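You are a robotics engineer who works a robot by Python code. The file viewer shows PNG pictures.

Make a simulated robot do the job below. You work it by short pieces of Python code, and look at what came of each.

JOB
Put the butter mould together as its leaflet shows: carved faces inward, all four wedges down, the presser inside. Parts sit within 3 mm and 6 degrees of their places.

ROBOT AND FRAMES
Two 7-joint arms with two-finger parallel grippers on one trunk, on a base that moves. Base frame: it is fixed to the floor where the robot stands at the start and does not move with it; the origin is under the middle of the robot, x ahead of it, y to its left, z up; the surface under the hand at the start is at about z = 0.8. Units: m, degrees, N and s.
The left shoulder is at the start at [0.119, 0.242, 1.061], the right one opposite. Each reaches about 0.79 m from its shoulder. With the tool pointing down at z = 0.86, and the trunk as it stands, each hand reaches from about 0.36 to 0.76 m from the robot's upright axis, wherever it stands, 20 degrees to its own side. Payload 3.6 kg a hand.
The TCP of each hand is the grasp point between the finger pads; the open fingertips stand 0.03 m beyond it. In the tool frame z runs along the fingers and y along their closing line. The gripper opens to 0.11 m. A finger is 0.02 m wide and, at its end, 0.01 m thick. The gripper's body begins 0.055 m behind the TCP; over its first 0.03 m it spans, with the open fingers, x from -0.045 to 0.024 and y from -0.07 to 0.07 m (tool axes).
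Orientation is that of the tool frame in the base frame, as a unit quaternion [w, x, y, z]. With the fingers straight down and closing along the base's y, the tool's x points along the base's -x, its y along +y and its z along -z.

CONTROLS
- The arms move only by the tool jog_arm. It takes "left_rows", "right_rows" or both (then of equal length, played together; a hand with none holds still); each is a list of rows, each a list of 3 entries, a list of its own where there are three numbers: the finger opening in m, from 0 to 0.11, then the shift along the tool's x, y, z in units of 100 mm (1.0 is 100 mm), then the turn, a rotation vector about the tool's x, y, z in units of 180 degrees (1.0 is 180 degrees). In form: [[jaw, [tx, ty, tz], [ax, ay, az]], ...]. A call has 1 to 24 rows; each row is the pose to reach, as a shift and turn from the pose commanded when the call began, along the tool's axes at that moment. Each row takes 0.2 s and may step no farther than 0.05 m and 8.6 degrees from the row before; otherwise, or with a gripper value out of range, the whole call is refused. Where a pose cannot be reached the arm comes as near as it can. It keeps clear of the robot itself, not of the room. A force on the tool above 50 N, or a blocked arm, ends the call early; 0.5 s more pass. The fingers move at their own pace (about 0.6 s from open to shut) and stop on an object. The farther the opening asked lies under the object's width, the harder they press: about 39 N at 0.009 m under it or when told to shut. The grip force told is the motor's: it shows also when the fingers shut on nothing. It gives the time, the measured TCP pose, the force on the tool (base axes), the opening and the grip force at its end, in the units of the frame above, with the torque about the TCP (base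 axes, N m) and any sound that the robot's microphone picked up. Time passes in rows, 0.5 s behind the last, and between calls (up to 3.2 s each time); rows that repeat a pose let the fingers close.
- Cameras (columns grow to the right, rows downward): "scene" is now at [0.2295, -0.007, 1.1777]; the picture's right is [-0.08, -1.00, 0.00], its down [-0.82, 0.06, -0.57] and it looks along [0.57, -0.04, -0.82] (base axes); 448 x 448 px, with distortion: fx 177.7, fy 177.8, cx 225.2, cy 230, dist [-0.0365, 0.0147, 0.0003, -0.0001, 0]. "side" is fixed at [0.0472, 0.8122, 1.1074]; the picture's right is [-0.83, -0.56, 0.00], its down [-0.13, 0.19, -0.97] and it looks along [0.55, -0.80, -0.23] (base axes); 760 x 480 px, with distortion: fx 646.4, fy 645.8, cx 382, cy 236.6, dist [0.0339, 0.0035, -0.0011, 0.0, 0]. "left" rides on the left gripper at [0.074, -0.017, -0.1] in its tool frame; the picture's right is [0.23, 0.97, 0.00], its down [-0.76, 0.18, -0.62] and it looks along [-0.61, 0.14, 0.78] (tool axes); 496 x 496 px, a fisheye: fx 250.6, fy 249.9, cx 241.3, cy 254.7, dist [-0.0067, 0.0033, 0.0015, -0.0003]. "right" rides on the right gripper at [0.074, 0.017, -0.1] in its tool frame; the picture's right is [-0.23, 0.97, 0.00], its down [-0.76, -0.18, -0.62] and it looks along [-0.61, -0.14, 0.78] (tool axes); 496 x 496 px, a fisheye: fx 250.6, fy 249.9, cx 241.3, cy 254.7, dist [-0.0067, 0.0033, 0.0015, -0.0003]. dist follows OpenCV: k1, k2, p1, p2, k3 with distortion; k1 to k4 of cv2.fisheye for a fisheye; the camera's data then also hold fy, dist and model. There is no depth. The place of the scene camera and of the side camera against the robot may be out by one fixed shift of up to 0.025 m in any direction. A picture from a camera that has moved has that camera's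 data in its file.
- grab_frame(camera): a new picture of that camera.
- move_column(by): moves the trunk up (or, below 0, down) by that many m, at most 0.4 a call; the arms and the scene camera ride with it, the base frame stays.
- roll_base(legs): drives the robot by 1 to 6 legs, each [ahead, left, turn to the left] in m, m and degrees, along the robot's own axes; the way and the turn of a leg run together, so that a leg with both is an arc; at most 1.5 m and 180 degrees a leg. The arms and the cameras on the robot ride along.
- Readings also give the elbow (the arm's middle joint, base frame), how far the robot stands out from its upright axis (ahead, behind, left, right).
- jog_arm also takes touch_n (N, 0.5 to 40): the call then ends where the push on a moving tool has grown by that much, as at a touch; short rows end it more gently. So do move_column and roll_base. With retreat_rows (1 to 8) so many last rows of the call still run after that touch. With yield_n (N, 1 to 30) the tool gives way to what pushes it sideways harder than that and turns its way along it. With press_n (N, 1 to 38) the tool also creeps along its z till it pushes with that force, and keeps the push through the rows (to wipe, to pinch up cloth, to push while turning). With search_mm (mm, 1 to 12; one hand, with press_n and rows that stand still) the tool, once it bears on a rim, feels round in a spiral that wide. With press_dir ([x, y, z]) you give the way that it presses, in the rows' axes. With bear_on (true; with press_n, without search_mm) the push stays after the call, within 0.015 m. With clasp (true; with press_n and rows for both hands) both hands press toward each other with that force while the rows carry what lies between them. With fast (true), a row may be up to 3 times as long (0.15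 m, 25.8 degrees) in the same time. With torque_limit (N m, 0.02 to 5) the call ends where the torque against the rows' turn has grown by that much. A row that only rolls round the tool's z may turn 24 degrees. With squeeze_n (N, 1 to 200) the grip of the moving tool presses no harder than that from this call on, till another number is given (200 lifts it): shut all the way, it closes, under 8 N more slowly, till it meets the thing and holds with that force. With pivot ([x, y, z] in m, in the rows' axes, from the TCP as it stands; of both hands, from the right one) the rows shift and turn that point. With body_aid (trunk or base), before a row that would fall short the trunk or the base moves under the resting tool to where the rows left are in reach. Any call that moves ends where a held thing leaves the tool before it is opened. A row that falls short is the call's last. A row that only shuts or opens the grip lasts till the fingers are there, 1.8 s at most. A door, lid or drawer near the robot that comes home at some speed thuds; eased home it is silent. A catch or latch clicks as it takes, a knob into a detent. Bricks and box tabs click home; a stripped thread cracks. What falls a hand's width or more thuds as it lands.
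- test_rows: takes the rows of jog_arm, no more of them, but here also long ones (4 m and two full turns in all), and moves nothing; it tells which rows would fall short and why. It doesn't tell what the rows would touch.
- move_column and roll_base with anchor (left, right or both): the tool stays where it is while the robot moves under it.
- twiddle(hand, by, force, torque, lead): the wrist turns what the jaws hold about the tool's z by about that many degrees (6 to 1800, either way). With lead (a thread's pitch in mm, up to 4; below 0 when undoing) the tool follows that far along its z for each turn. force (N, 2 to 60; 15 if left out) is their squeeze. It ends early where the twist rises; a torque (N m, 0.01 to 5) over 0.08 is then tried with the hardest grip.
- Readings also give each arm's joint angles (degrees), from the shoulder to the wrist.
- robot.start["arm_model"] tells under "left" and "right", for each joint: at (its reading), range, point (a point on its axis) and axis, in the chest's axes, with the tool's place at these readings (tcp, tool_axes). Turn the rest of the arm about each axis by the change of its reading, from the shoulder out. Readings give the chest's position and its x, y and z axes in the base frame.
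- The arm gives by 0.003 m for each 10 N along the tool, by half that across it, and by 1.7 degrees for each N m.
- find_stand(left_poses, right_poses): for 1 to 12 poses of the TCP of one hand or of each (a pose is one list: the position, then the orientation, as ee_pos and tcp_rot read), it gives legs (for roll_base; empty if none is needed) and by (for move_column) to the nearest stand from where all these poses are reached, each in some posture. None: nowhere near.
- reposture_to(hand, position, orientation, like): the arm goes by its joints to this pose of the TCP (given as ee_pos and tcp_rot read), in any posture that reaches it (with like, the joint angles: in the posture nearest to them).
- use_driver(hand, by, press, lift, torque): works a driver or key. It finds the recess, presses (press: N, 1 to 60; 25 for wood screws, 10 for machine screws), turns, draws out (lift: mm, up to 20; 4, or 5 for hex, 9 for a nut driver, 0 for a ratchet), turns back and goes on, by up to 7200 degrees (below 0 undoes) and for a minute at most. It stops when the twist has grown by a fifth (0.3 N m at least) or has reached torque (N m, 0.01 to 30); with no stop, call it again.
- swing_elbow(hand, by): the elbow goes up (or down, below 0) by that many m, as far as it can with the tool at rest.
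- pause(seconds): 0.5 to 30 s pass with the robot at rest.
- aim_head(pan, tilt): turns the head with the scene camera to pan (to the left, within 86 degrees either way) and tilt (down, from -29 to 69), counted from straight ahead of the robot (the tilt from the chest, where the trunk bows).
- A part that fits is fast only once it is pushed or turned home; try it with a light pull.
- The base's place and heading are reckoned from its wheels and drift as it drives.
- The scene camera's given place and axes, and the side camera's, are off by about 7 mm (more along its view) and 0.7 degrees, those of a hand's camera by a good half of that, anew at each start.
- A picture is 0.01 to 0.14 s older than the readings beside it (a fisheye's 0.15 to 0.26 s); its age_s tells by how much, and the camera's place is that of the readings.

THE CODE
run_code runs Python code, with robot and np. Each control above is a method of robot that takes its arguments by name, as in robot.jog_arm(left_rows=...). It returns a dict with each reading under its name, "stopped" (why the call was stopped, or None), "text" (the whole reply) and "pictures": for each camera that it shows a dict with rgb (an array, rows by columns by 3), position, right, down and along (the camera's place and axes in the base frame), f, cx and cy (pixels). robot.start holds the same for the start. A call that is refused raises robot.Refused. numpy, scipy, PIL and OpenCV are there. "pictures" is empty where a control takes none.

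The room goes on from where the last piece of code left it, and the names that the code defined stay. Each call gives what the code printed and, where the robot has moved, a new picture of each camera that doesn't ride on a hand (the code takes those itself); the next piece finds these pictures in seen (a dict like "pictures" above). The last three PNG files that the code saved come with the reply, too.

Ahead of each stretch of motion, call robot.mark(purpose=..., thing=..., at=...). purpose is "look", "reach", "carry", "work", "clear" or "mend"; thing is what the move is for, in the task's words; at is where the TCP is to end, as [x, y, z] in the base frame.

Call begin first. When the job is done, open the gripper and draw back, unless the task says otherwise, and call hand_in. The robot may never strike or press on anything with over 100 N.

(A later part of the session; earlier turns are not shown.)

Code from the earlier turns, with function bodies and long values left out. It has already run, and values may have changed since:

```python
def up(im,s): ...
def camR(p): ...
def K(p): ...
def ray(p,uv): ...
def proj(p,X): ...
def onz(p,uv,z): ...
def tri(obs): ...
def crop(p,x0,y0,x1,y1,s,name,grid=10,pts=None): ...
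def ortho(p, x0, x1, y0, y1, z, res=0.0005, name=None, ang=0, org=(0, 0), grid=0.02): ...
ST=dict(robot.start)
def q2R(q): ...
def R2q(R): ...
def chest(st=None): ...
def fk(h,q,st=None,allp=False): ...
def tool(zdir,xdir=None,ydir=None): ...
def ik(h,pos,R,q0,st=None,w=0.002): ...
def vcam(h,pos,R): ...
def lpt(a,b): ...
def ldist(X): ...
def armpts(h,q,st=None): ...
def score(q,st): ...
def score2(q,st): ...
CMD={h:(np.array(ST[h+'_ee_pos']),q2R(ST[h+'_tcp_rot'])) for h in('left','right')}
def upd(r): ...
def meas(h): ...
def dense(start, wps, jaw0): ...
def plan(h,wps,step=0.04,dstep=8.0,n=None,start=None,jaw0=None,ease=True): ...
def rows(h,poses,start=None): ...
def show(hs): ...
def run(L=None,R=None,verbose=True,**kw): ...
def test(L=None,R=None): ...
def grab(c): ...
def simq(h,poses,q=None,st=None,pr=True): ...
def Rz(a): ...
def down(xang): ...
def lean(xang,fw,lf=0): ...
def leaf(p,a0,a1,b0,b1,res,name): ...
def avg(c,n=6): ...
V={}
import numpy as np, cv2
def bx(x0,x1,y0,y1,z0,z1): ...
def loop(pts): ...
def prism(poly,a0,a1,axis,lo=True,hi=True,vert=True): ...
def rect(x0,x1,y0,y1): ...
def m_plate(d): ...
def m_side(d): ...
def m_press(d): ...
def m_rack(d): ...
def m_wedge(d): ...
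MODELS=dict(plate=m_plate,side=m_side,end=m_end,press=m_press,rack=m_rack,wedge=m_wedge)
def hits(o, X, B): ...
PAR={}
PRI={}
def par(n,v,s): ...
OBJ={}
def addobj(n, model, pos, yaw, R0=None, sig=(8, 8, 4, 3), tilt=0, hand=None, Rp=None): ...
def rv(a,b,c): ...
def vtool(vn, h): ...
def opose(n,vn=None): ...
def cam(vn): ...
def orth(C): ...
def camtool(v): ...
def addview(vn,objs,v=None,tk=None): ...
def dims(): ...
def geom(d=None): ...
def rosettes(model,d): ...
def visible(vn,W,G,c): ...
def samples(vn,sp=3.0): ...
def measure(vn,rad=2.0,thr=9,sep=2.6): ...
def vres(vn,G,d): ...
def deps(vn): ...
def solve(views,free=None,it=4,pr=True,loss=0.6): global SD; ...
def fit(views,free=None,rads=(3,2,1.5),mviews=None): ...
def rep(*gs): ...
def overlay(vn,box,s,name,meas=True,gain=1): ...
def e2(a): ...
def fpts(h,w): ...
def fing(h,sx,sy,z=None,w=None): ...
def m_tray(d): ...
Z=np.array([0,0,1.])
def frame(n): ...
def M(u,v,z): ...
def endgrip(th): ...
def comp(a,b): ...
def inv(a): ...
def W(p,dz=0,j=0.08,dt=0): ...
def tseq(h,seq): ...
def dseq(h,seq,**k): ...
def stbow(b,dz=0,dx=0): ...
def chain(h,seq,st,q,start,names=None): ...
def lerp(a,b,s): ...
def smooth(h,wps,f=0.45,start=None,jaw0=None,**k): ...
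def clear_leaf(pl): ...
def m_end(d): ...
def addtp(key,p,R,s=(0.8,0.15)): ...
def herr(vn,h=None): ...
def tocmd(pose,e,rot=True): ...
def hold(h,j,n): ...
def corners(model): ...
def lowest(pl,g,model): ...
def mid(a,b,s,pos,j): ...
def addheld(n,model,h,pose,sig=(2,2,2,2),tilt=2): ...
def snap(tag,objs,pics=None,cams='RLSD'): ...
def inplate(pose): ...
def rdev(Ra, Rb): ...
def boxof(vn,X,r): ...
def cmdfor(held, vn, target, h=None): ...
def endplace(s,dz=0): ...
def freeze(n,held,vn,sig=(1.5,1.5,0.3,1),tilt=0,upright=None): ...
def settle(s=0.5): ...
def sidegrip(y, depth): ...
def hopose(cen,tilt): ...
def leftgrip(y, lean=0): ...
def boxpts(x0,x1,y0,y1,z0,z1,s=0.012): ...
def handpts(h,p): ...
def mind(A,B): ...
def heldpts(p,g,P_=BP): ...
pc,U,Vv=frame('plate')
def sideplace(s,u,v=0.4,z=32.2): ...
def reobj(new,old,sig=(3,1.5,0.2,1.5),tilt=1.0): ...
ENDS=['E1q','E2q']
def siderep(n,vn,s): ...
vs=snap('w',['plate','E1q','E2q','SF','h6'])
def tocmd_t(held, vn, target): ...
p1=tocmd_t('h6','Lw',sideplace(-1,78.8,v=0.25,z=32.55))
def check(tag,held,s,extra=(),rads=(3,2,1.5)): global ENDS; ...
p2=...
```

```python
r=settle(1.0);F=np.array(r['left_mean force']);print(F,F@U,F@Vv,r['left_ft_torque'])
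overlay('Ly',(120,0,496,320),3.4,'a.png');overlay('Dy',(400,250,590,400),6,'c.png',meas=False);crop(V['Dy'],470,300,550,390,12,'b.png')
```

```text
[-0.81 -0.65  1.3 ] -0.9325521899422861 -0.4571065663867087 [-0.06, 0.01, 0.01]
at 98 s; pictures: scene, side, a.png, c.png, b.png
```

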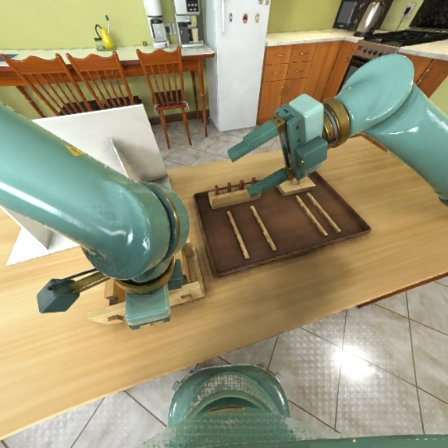

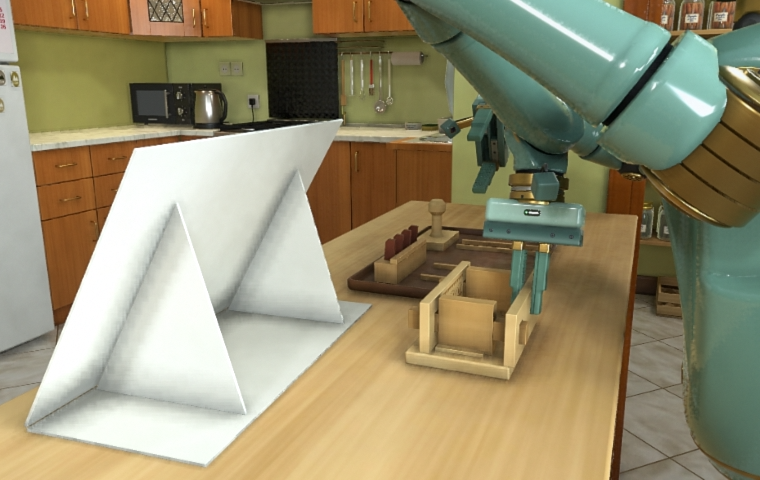

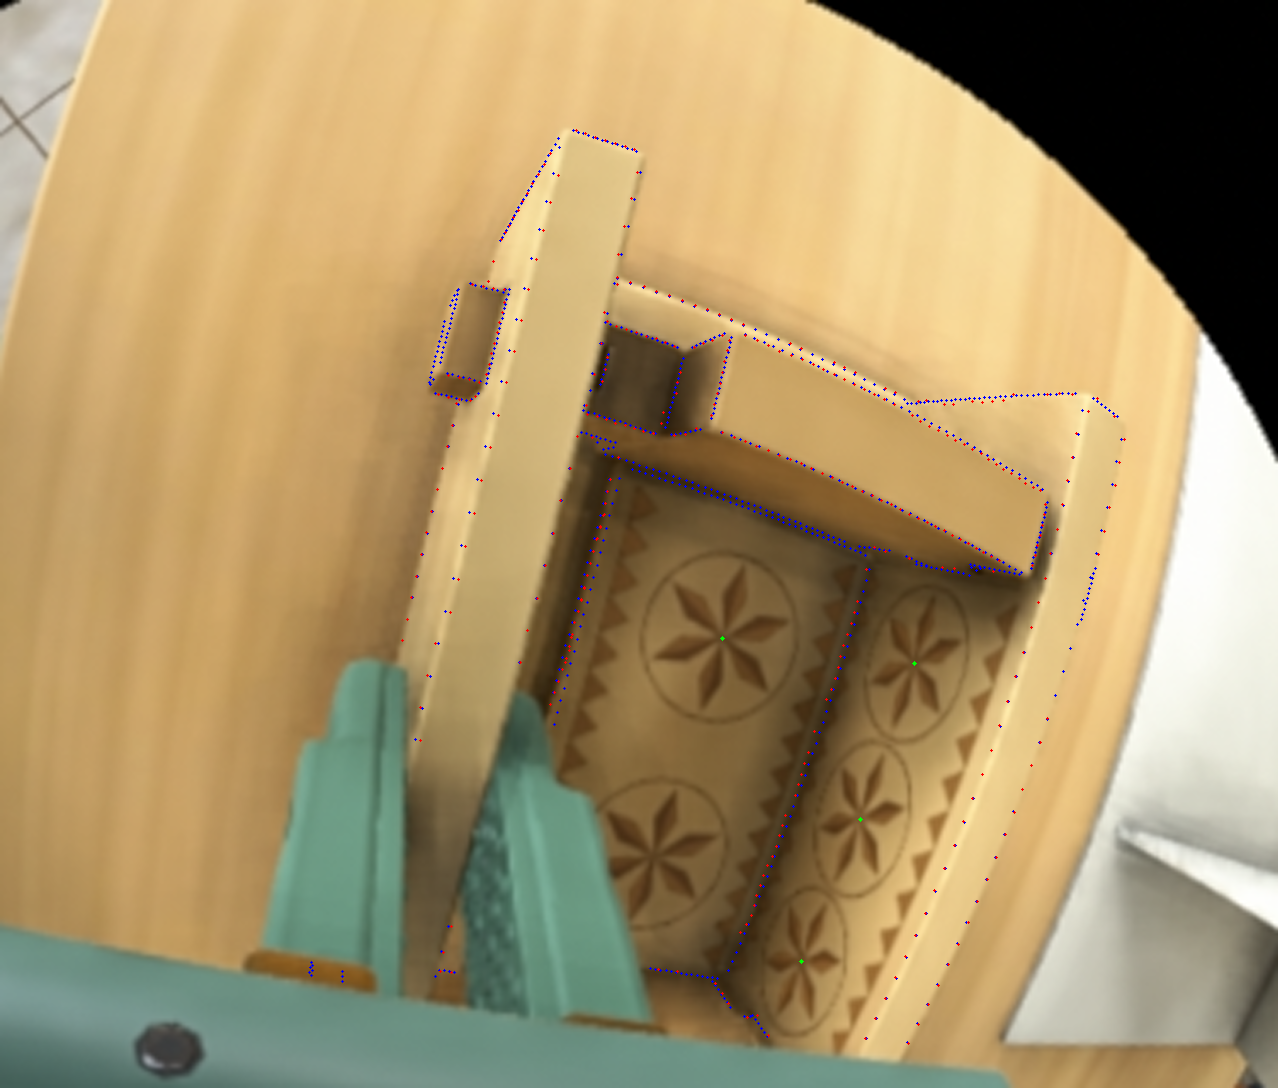

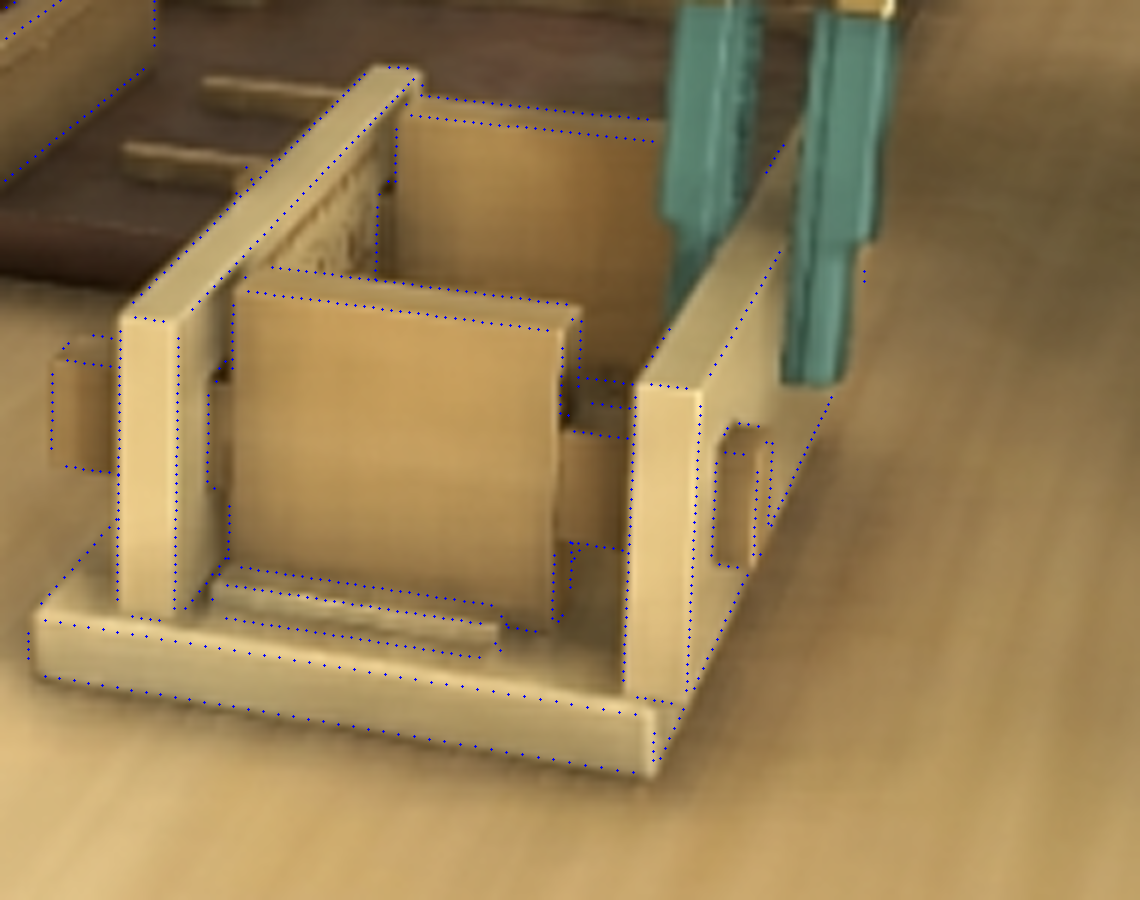

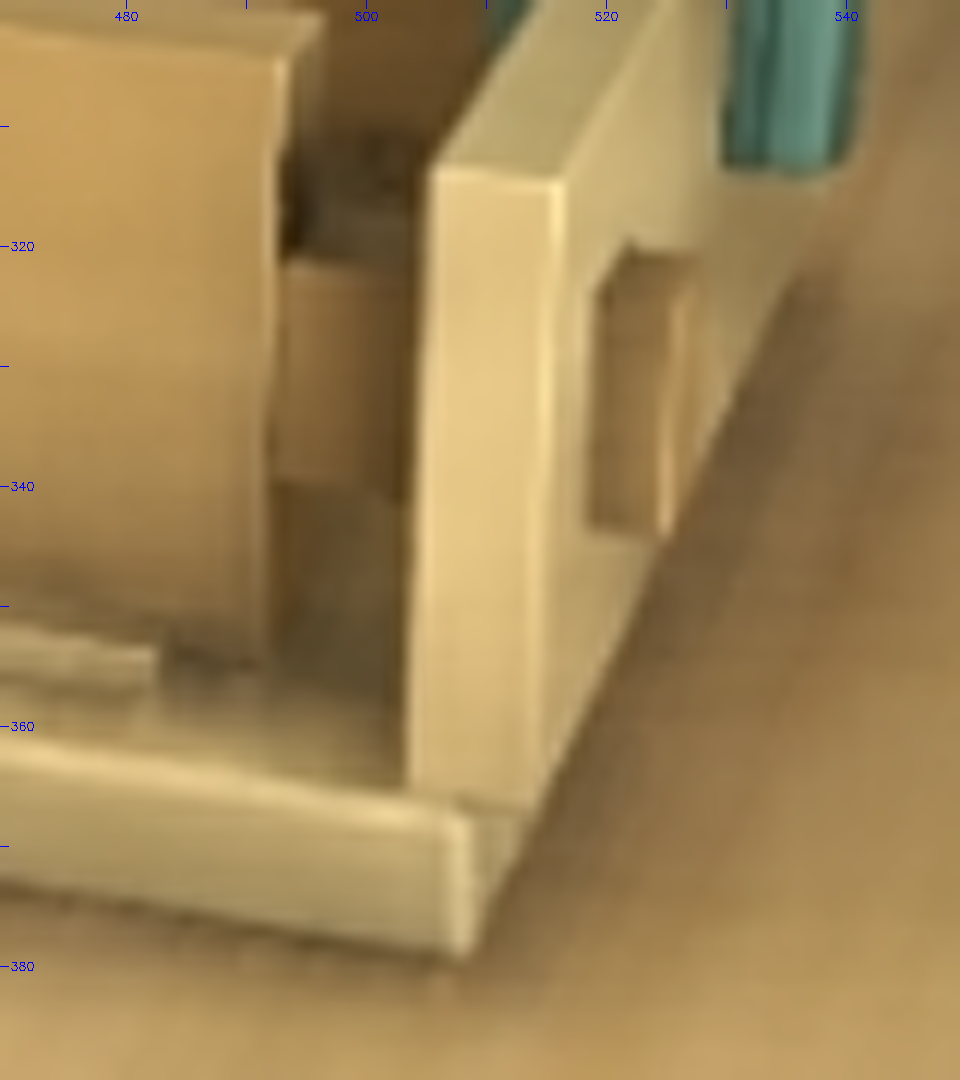

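```python
p1=tocmd_t('h6','Ly',sideplace(-1,56.5,v=0.8,z=33.1));p2=tocmd_t('h6','Ly',sideplace(-1,36.2,v=0.8,z=33.0))
run(L=[W(p1,0,0)]+plan('left',[W(p2,0,0)],step=0.003,ease=True,start=p1),touch_n=5);r=settle();print(r['left_mean force'])
for n in ENDS:
    u=inplate(opose(n))[0][0]-1;PAR[n+'.x']-=u*U[0];PAR[n+'.y']-=u*U[1]
check('z','h6',-1,['rack'],rads=(4,3,2,1.5))
overlay('Lz',(120,0,496,320),3.4,'a.png');overlay('Dz',(400,250,590,400),6,'c.png');overlay('Rz',(230,100,400,270),6,'b.png')
```

```text
t 100.4 ["left joints allow a turn about the tool's z of: [270.0, -170.0]"] chest [0.1, 0.0002, 1.0672]
left pos [0.3452 0.1182 0.8756] err mm [-0.5 -2.3  0.9] rot err [-0.1  0.3  0.4] F [-2.1, -0.2, -0.3] T [-0.05, 0.1, 0.02] w 0.0116 g 38.8 q [141.4, 16.4, -122.9, 133.2, 133.2, -78.9, 43.8]
[-1.64, -0.67, -0.3]
{'Rz': (297, 0, 0.25), 'Lz': (354, 4, 0.24), 'Sz': (178, 0, 0.21), 'Dz': (433, 0, 0.23)}
E1z [ 2.48 63.59 32.43] [-0.47  0.37  0.24]
E2z [  2.62 -62.24  32.26] [-0.37  0.05  0.03]
SF [40.07  0.76 32.13] [0.14 0.25 0.26]
plate [ 1.67  0.12 -0.  ] 12.713530776407502
side [-35.62   0.44  33.23] [ 0.08 -0.16  0.19]
  mortise-tenon tip -1 [29.7  -0.32  0.83]
  mortise-tenon tip 1 [29.41  0.17  0.46]
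at 101 s; pictures: scene, side, a.png, c.png, b.png
```

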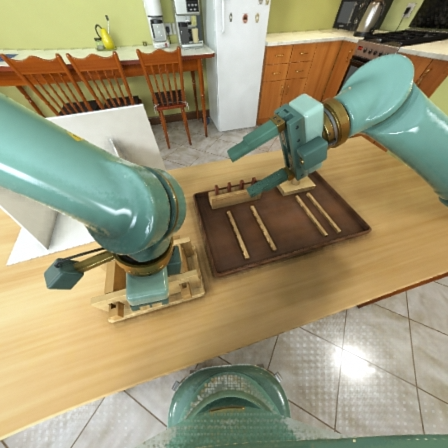

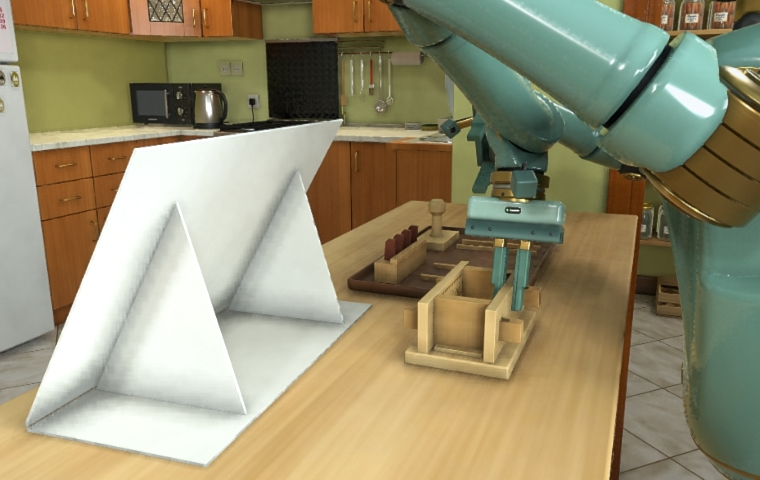

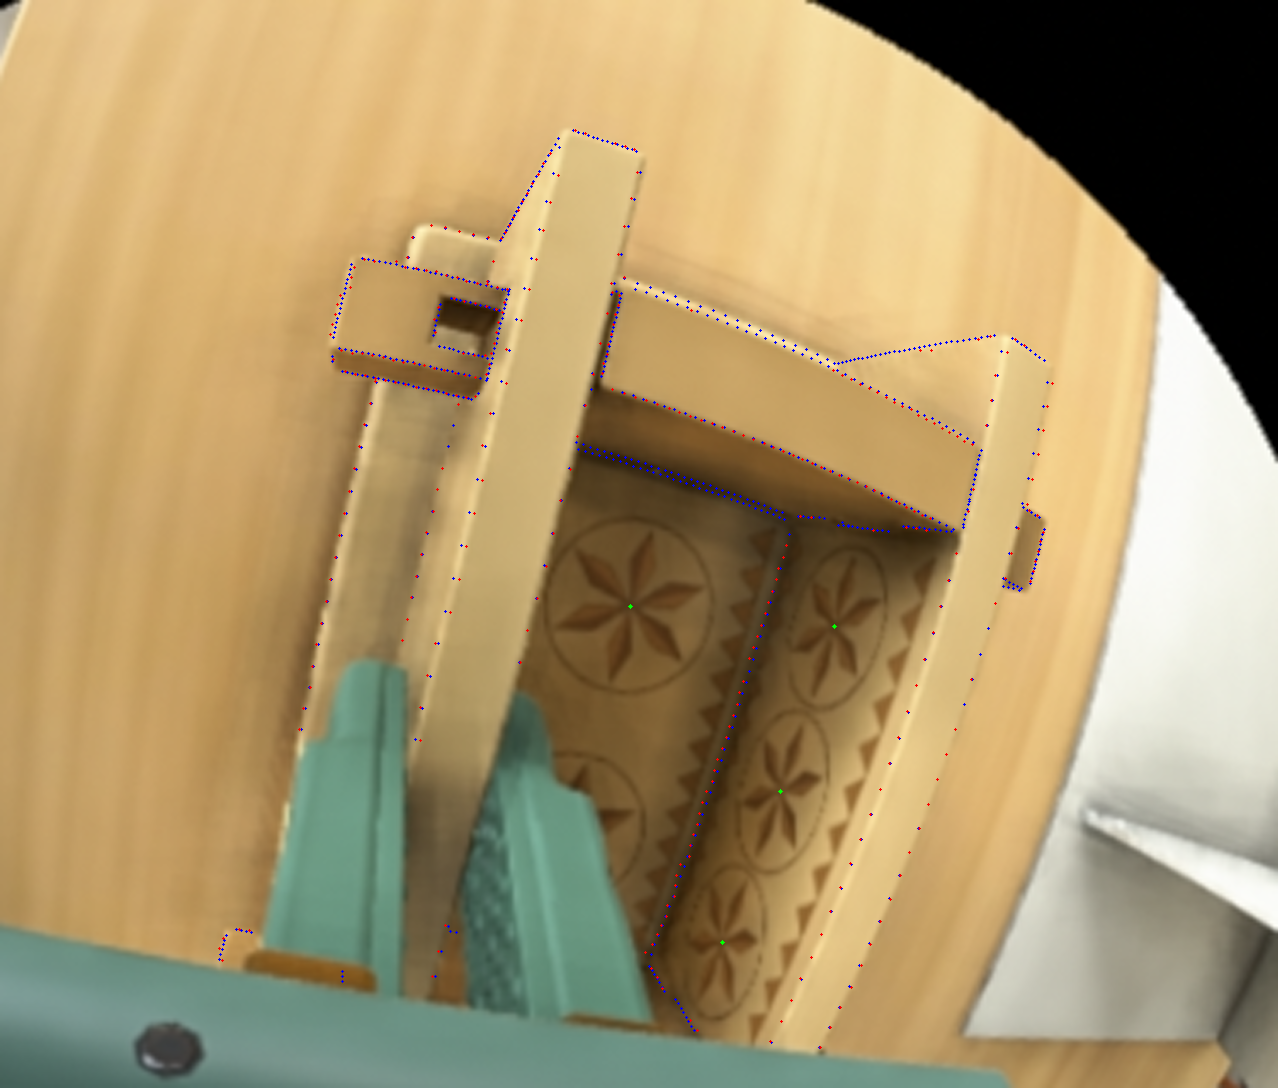

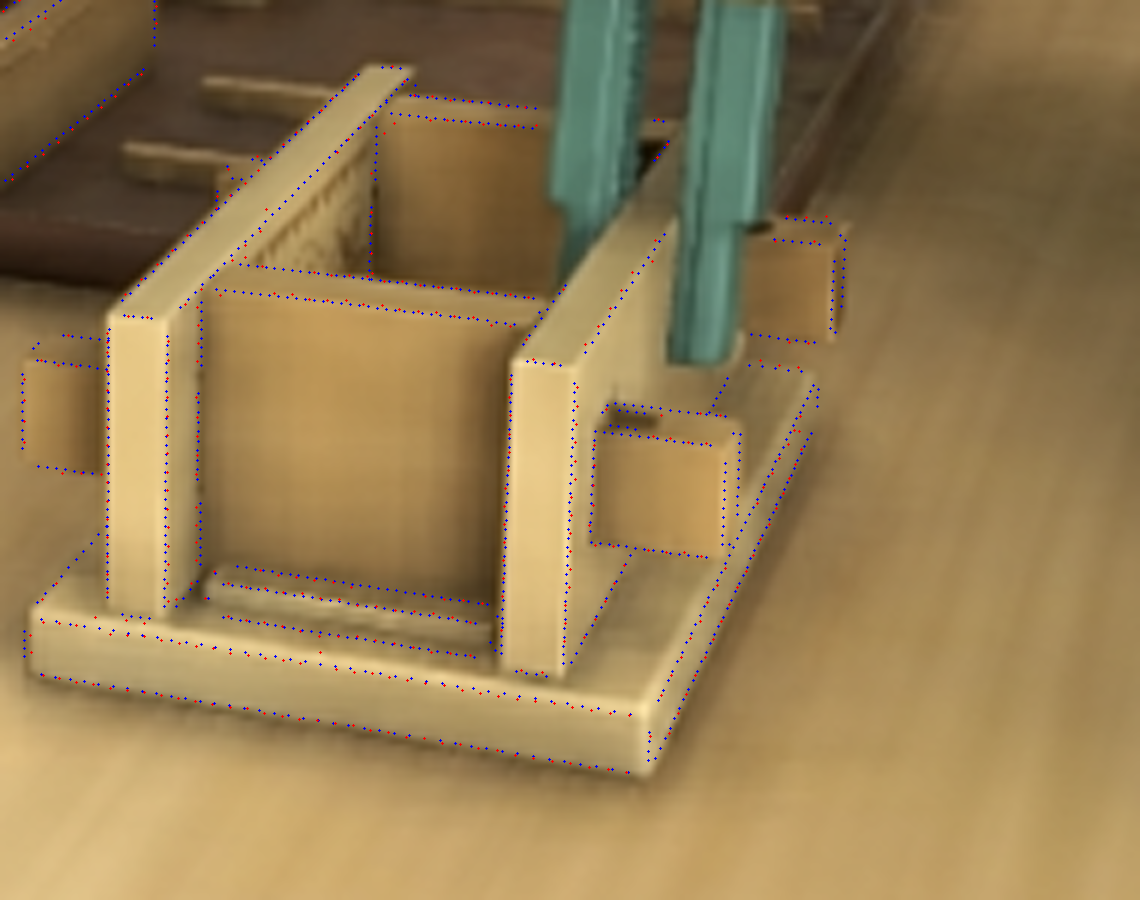

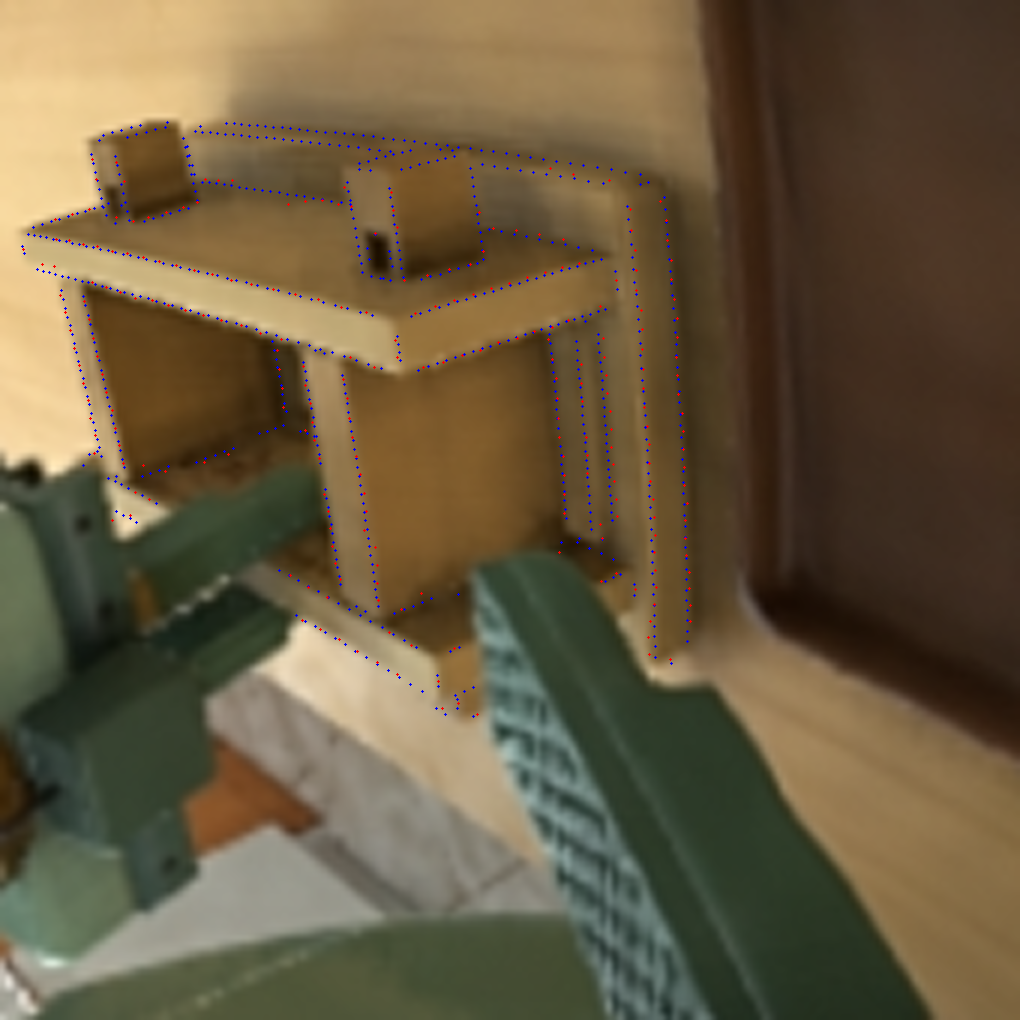

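```python
crop(V['Rj'],320,40,420,270,5,'a.png');crop(V['Ll'],215,0,375,100,8,'b.png')
t,R=opose('rack')
def inrack(X): return (np.array(X)-t)@R*1000
c=cam('D0')
# side view: cut the rays with the plane of the leftmost wedge
for uv in[(384,241),(387.5,238),(392,238),(394.5,241),(384,259.5)]:
    d=ray(c,uv)[0];s=(0.059-(c['position']-t)@R[:,1])/(d@R[:,1]);print(uv,inrack(c['position']+s*d))
crop(V['Rd'],330,170,470,270,9,'c.png')
```

```text
(384, 241) [ 6.5515 59.     31.2101]
(387.5, 238) [ 0.5767 59.     36.6369]
(392, 238) [-7.0449 59.     37.306 ]
(394.5, 241) [-11.2641  59.      32.807 ]
(384, 259.5) [ 6.6535 59.      0.7218]
at 101 s; pictures: a.png, b.png, c.png
```

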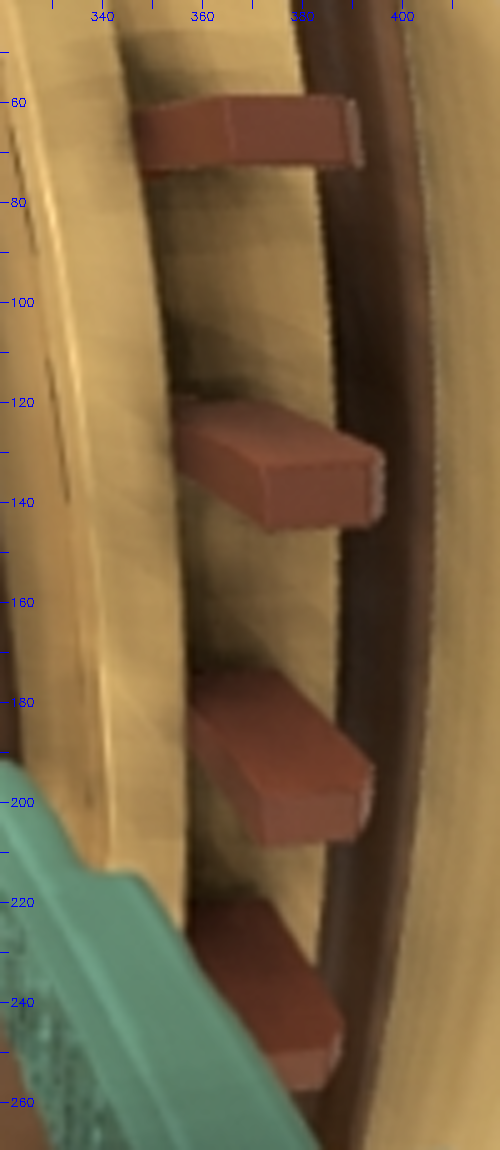

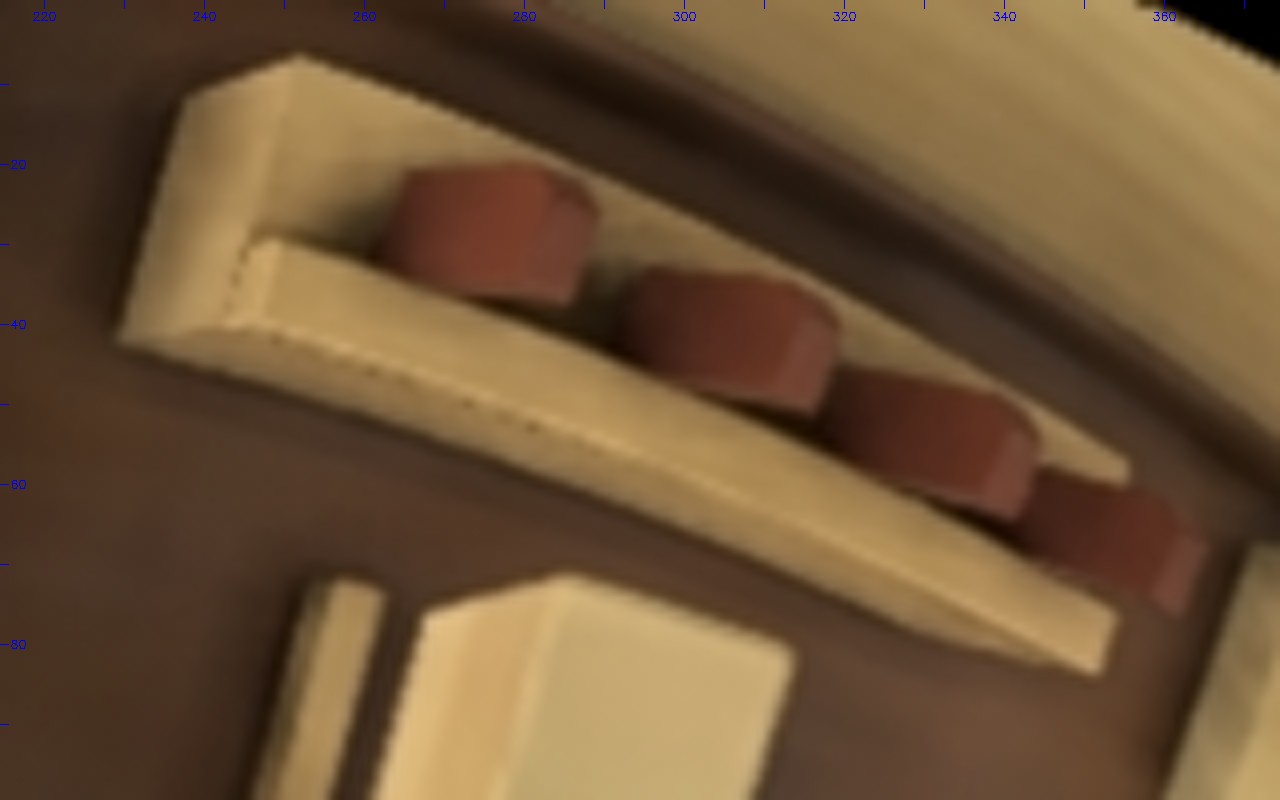

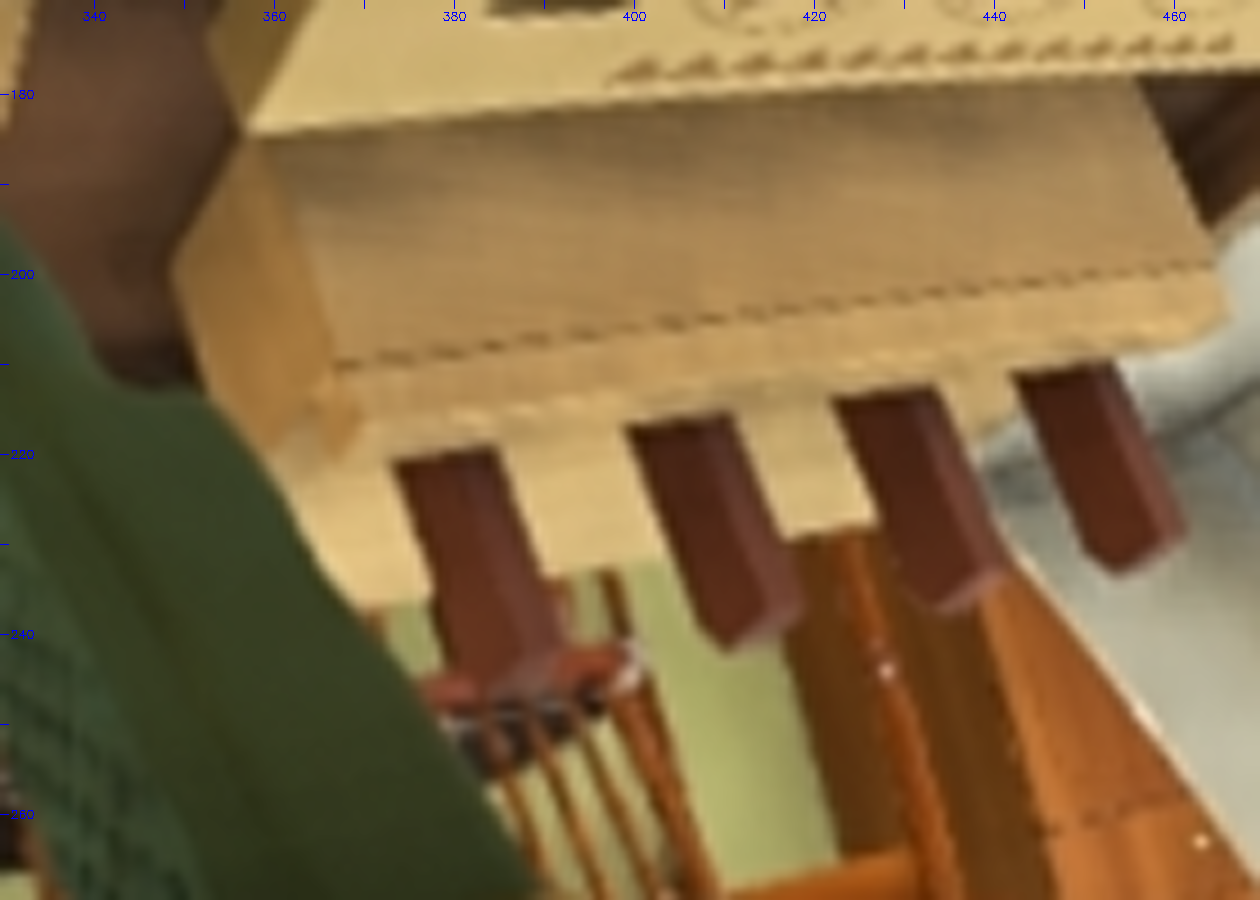

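```python
def m_wedge(d):
    W,T,H=d['wW'],d['wT']/2,d['wH'];c,c2=d['wc'],d['wd'];L,b,bt=d['bL'],d['bW'],d['bT']
    poly=[(0,-L),(bt,-L),(b,0),(W,0),(W,H-c),(W-c2,H),(0,H)]
    return [bx(0,W,-T,T,0,H-c),bx(0,W-c2,-T,T,0,H),bx(0,min(b,bt),-T,T,-L,0)],prism(poly,-T,T,1)
MODELS['wedge']=m_wedge
for k,v in dict(wW=14.5,wT=7,wH=36.5,wc=5,wd=4,bL=26,bW=9,bT=8).items(): par('D.'+k,v,2)
t,R=opose('rack');c=cam('Rj')
WV=[]
for uv in[(365.5,65.5),(373,139),(371.5,203),(372,253)]:
    X=onz(c,uv,t[2]+0.0365)[0];print(inrack(X));WV.append(inrack(X)[1])
for i in range(4): addobj('w%d'%i,'wedge',t*1000+R@[-7,WV[i],0],PAR['rack.a'],sig=(2,2,0.3,2),tilt=1.0)
WS=['w0','w1','w2','w3'];wv=['Rj','Rq','Rf','Rd','Lk','Ll','Lu','Lq','D0','S0','L0']
for vn in wv:
    V[vn]['objs']=[o for o in V[vn]['objs'] if o not in WS+['rack']]+['rack']+WS;V[vn]['skip']=[o for o in V[vn].get('skip',[]) if o!='rack']
fr=WS+['rack']+['D.'+k for k in('wW','wT','wH','wc','wd','kL','kW','kH','kw','kh')]+['T'+v for v in wv]
fit(wv,free=fr,rads=(2.5,2,1.5))
print({k:round(PAR['D.'+k],2) for k in('wW','wT','wH','wc','wd','kL','kW','kH','kw','kh')});rep('rack',*WS)
t,R=opose('rack')
for n in WS: print(inrack(opose(n)[0]))
overlay('Rj',(300,20,420,270),4,'a.png',gain=1.3);overlay('Ll',(215,0,375,100),8,'b.png',gain=1.3);overlay('D0',(365,215,435,290),11,'c.png',gain=1.3)
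```

```text
[-10.5958  54.1294  36.5   ]
[-10.3175  19.2746  36.5   ]
[-11.1462 -15.2223  36.5   ]
[ -8.1292 -50.0713  36.5   ]
{'Rj': (563, 5, 0.21), 'Rq': (414, 3, 0.17), 'Rf': (644, 5, 0.16), 'Rd': (704, 3, 0.2), 'Lk': (489, 4, 0.2), 'Ll': (590, 3, 0.22), 'Lu': (479, 2, 0.24), 'Lq': (448, 4, 0.2), 'D0': (540, 8, 0.19), 'S0': (338, 8, 0.14), 'L0': (467, 8, 0.14)}
{'wW': np.float64(16.22), 'wT': np.float64(6.64), 'wH': np.float64(34.23), 'wc': np.float64(5.73), 'wd': np.float64(4.32), 'kL': np.float64(147.94), 'kW': np.float64(37.98), 'kH': np.float64(31.75), 'kw': np.float64(11.39), 'kh': np.float64(7.41)}
rack x=617.47(0.1) y=-57.77(0.1) z=837.08(0.2) a=12.73(0.1)
w0 x=597.85(0.4) y=-6.90(0.3) z=837.23(0.3) a=13.12(1.2) b=-0.44(0.6) c=-0.52(0.9)
w1 x=605.80(0.4) y=-41.81(0.3) z=837.25(0.3) a=12.83(1.0) b=0.08(0.6) c=-0.63(0.9)
w2 x=613.84(0.4) y=-76.71(0.3) z=837.16(0.3) a=12.36(1.1) b=0.52(0.7) c=-1.31(0.8)
w3 x=621.77(0.4) y=-111.81(0.3) z=837.20(0.3) a=11.91(1.3) b=0.69(0.7) c=-1.08(0.8)
[-7.9254 53.9409  0.1519]
[-7.8688 18.1377  0.1707]
[ -7.7181 -17.6743   0.0757]
[ -7.7135 -53.6613   0.124 ]
at 101 s; pictures: a.png, b.png, c.png
```

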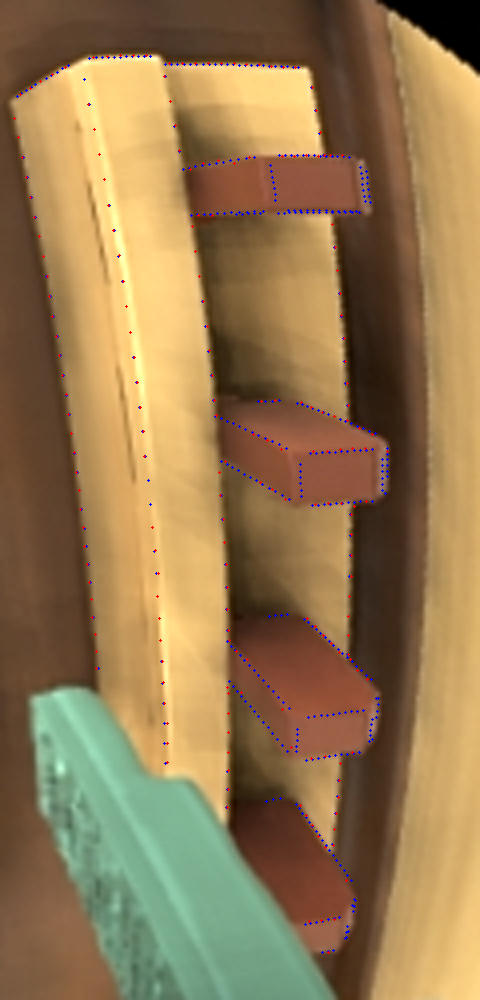

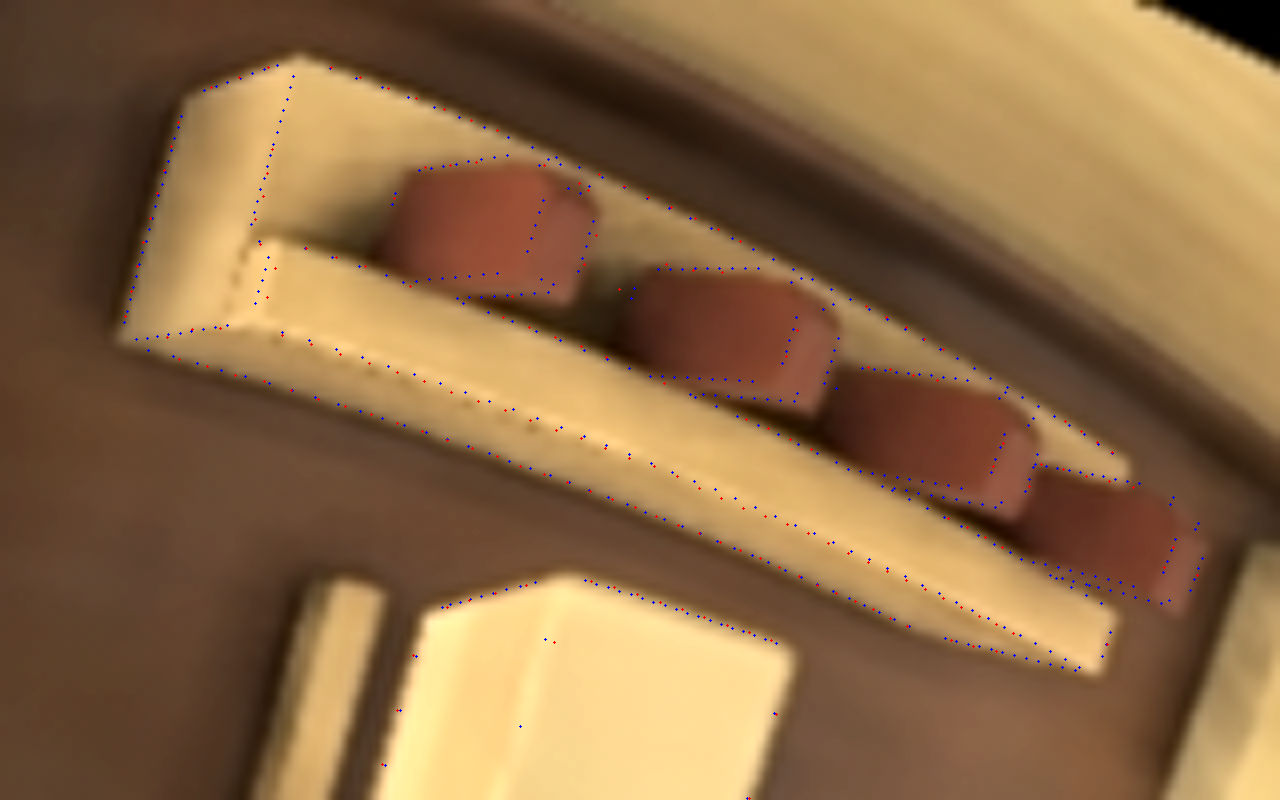

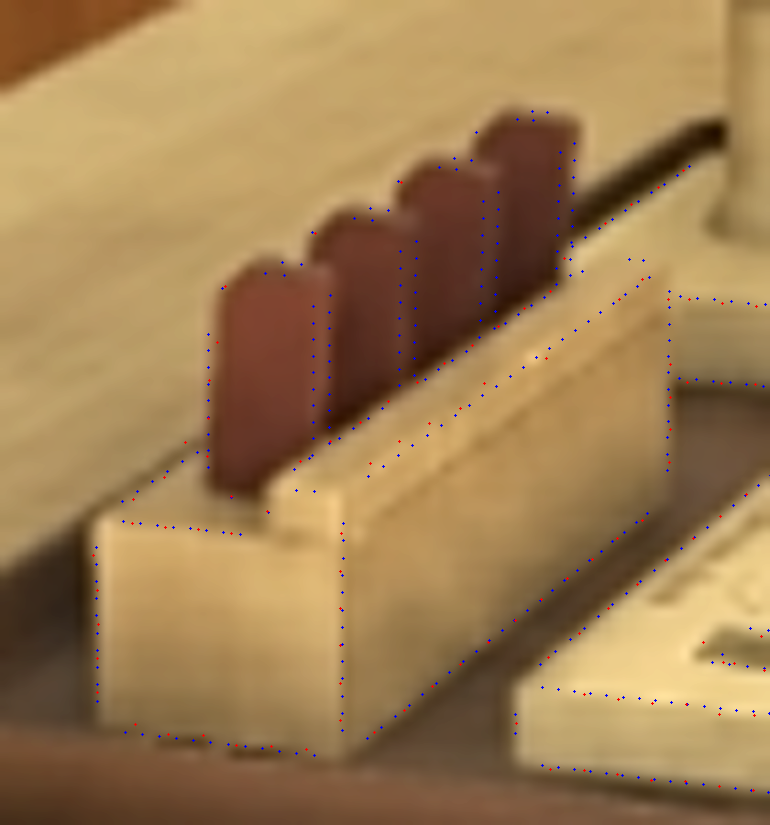

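```python
for n in WS: PRI[n+'.c']=(-2,3);PAR[n+'.c']=-2.5;PRI[n+'.a']=(PAR['rack.a'],1)
fit(wv,free=fr,rads=(2,1.5,1.5))
print({k:round(float(PAR['D.'+k]),2) for k in('wW','wT','wH','wc','wd')});rep(*WS)
overlay('D0',(365,215,435,290),11,'c.png',gain=1.3)
freeze('SN','h6','Lz',sig=(1.5,1.5,1.5,1),tilt=0.5)
def wedgegrip(depth=20,x=12.5): return np.array([x,0,PAR['D.wH']-depth+30])/1000,down(0)
def slot(s,k,ends=None,side=None):
    # seat of a wedge: back face at the side's outer face, shoulder on the tenon
    ends=ends or ENDS;t,R=opose(ends[0] if k>0 else ends[1]);y=R[:,1]*np.sign(R[:,1]@U)*s;y[2]=0;y/=np.linalg.norm(y)
    return t+y*0.044+R[:,0]*-0.011,np.array([y,np.cross(Z,y),Z]).T
def level(p): 
    x=p[1][:,0].copy();x[2]=0;x/=np.linalg.norm(x);return p[0],np.array([x,np.cross(Z,x),Z]).T
gw=wedgegrip()
for n,(s,k) in zip(WS,((1,-1),(1,1),(-1,1),(-1,-1))):
    a=comp(opose(n),gw);b=comp(slot(s,k),gw)
    sq=[W(a,.05),W(a),W(a,.07)]+([] if s>0 else [(np.array([0.48,0.03,0.98]),down(102.7),0)])+[W(b,.07),W(b)]
    print(n,s,k,b[0]);tseq('right',sq);chain('right',sq,ST,ST['right_joint angles'],CMD['right'])
```

```text
{'Rj': (570, 5, 0.2), 'Rq': (423, 3, 0.16), 'Rf': (650, 5, 0.15), 'Rd': (704, 3, 0.19), 'Lk': (484, 4, 0.19), 'Ll': (590, 3, 0.21), 'Lu': (473, 2, 0.24), 'Lq': (449, 4, 0.2), 'D0': (538, 8, 0.19), 'S0': (340, 8, 0.14), 'L0': (464, 8, 0.14)}
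{'wW': 15.8, 'wT': 6.66, 'wH': 34.03, 'wc': 5.08, 'wd': 3.85}
w0 x=598.81(0.5) y=-6.66(0.3) z=837.19(0.3) a=12.94(0.8) b=-0.36(0.6) c=-3.17(1.4)
w1 x=606.92(0.5) y=-41.58(0.3) z=837.22(0.3) a=12.82(0.7) b=0.01(0.6) c=-3.81(1.3)
w2 x=614.97(0.4) y=-76.60(0.3) z=837.18(0.3) a=12.57(0.8) b=0.21(0.7) c=-4.41(1.1)
w3 x=622.81(0.4) y=-111.75(0.3) z=837.18(0.3) a=12.59(0.9) b=0.33(0.7) c=-4.13(1.2)
w0 1 -1 [0.4506 0.0888 0.9014]
right hand would fall short: row 4 (row 4: the arm would meet the other arm; short by 0.004 m and 0.0 degrees; another posture of the arm reaches the last pose; with body_aid the robot looks for a place from which the rows are in reach)
   0 [ 117.    5.  -96.   65. -114.  106.   13.] 0.0 elbow [ 0.43 -0.24  1.12]
   1 [ 111.    5.  -97.   66. -116.  101.   16.] 0.0 elbow [ 0.43 -0.24  1.09]
   2 [ 119.    4.  -96.   64. -113.  108.   11.] 0.0 elbow [ 0.42 -0.24  1.13]
   3 [ 121.   -3.  -88.   86. -113.  113.   39.] 0.0 elbow [ 0.42 -0.2   1.14]
   4 [ 113.   -2.  -92.   89. -117.  107.   44.] 0.0 elbow [ 0.43 -0.2   1.1 ]
w1 1 1 [0.4229 0.2118 0.9016]
right hand would fall short: row 4, 5 (row 4: the arm would meet the other arm; short by 0.059 m and 1.0 degrees; no clear posture reaches the last pose from here; it does with the base -0.071 m ahead and 0.071 to the left; it does with the tool turned by [8.0, 13.0, 0.0] degrees about the base axes; with body_aid the robot looks for a place from which the rows are in reach)
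   0 [ 116.   11.  -96.   69. -115.  106.   11.] 0.0 elbow [ 0.43 -0.27  1.12]
   1 [ 111.   11.  -96.   70. -118.  101.   15.] 0.0 elbow [ 0.43 -0.27  1.09]
   2 [ 118.   10.  -96.   68. -115.  108.   10.] 0.0 elbow [ 0.42 -0.27  1.13]
   3 [ 124.  -22.  -90.   66. -106.  108.   41.] 16.1 elbow [ 0.38 -0.1   1.15]
   4 [ 111.  -22.  -90.   69. -119.  107.   44.] 15.3 elbow [ 0.4  -0.1   1.09]
w2 -1 1 [0.3128 0.1866 0.9016]
right hand would fall short: row 5, 6 (row 5: the arm would meet the other arm; short by 0.178 m and 216.0 degrees; the last pose is in reach with the trunk moved by -0.05 m; with body_aid the robot looks for a place from which the rows are in reach)
   0 [ 116.   16.  -95.   72. -117.  106.    9.] 0.0 elbow [ 0.42 -0.3   1.11]
   1 [ 110.   16.  -96.   73. -119.  101.   13.] 0.0 elbow [ 0.43 -0.3   1.08]
   2 [ 118.   16.  -95.   71. -116.  108.    8.] 0.0 elbow [ 0.42 -0.3   1.12]
   3 [ 126.    7.  -94.   90. -105.  108.  -55.] 0.0 elbow [ 0.41 -0.25  1.17]
   4 [ 133.  -22.  -90.   86.  -94.   99. -117.] 0.7 elbow [ 0.37 -0.1   1.19]
   5 [ 115.  -22.  -90.   90. -115.  104. -114.] 4.4 elbow [ 0.39 -0.1   1.1 ]
w3 -1 -1 [0.3403 0.064  0.9014]
right hand would fall short: row 5, 6 (row 5: the arm would meet the other arm; short by 0.079 m and 154.0 degrees; the last pose is in reach with the trunk moved by 0.2 m; with body_aid the robot looks for a place from which the rows are in reach)
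   0 [ 116.   20.  -95.   72. -117.  107.    5.] 0.0 elbow [ 0.42 -0.32  1.11]
   1 [ 110.   21.  -95.   73. -119.  102.    8.] 0.0 elbow [ 0.42 -0.32  1.08]
   2 [ 118.   20.  -95.   71. -116.  109.    4.] 0.0 elbow [ 0.42 -0.32  1.12]
   3 [ 125.    7.  -93.   90. -106.  108.  -55.] 0.0 elbow [ 0.41 -0.25  1.16]
   4 [ 128.    1.  -88.  110. -100.  101. -115.] 0.0 elbow [ 0.41 -0.22  1.18]
   5 [ 121.   -0.  -95.  113. -107.   95. -109.] 0.0 elbow [ 0.42 -0.21  1.14]
at 101 s; pictures: scene, side, c.png
```

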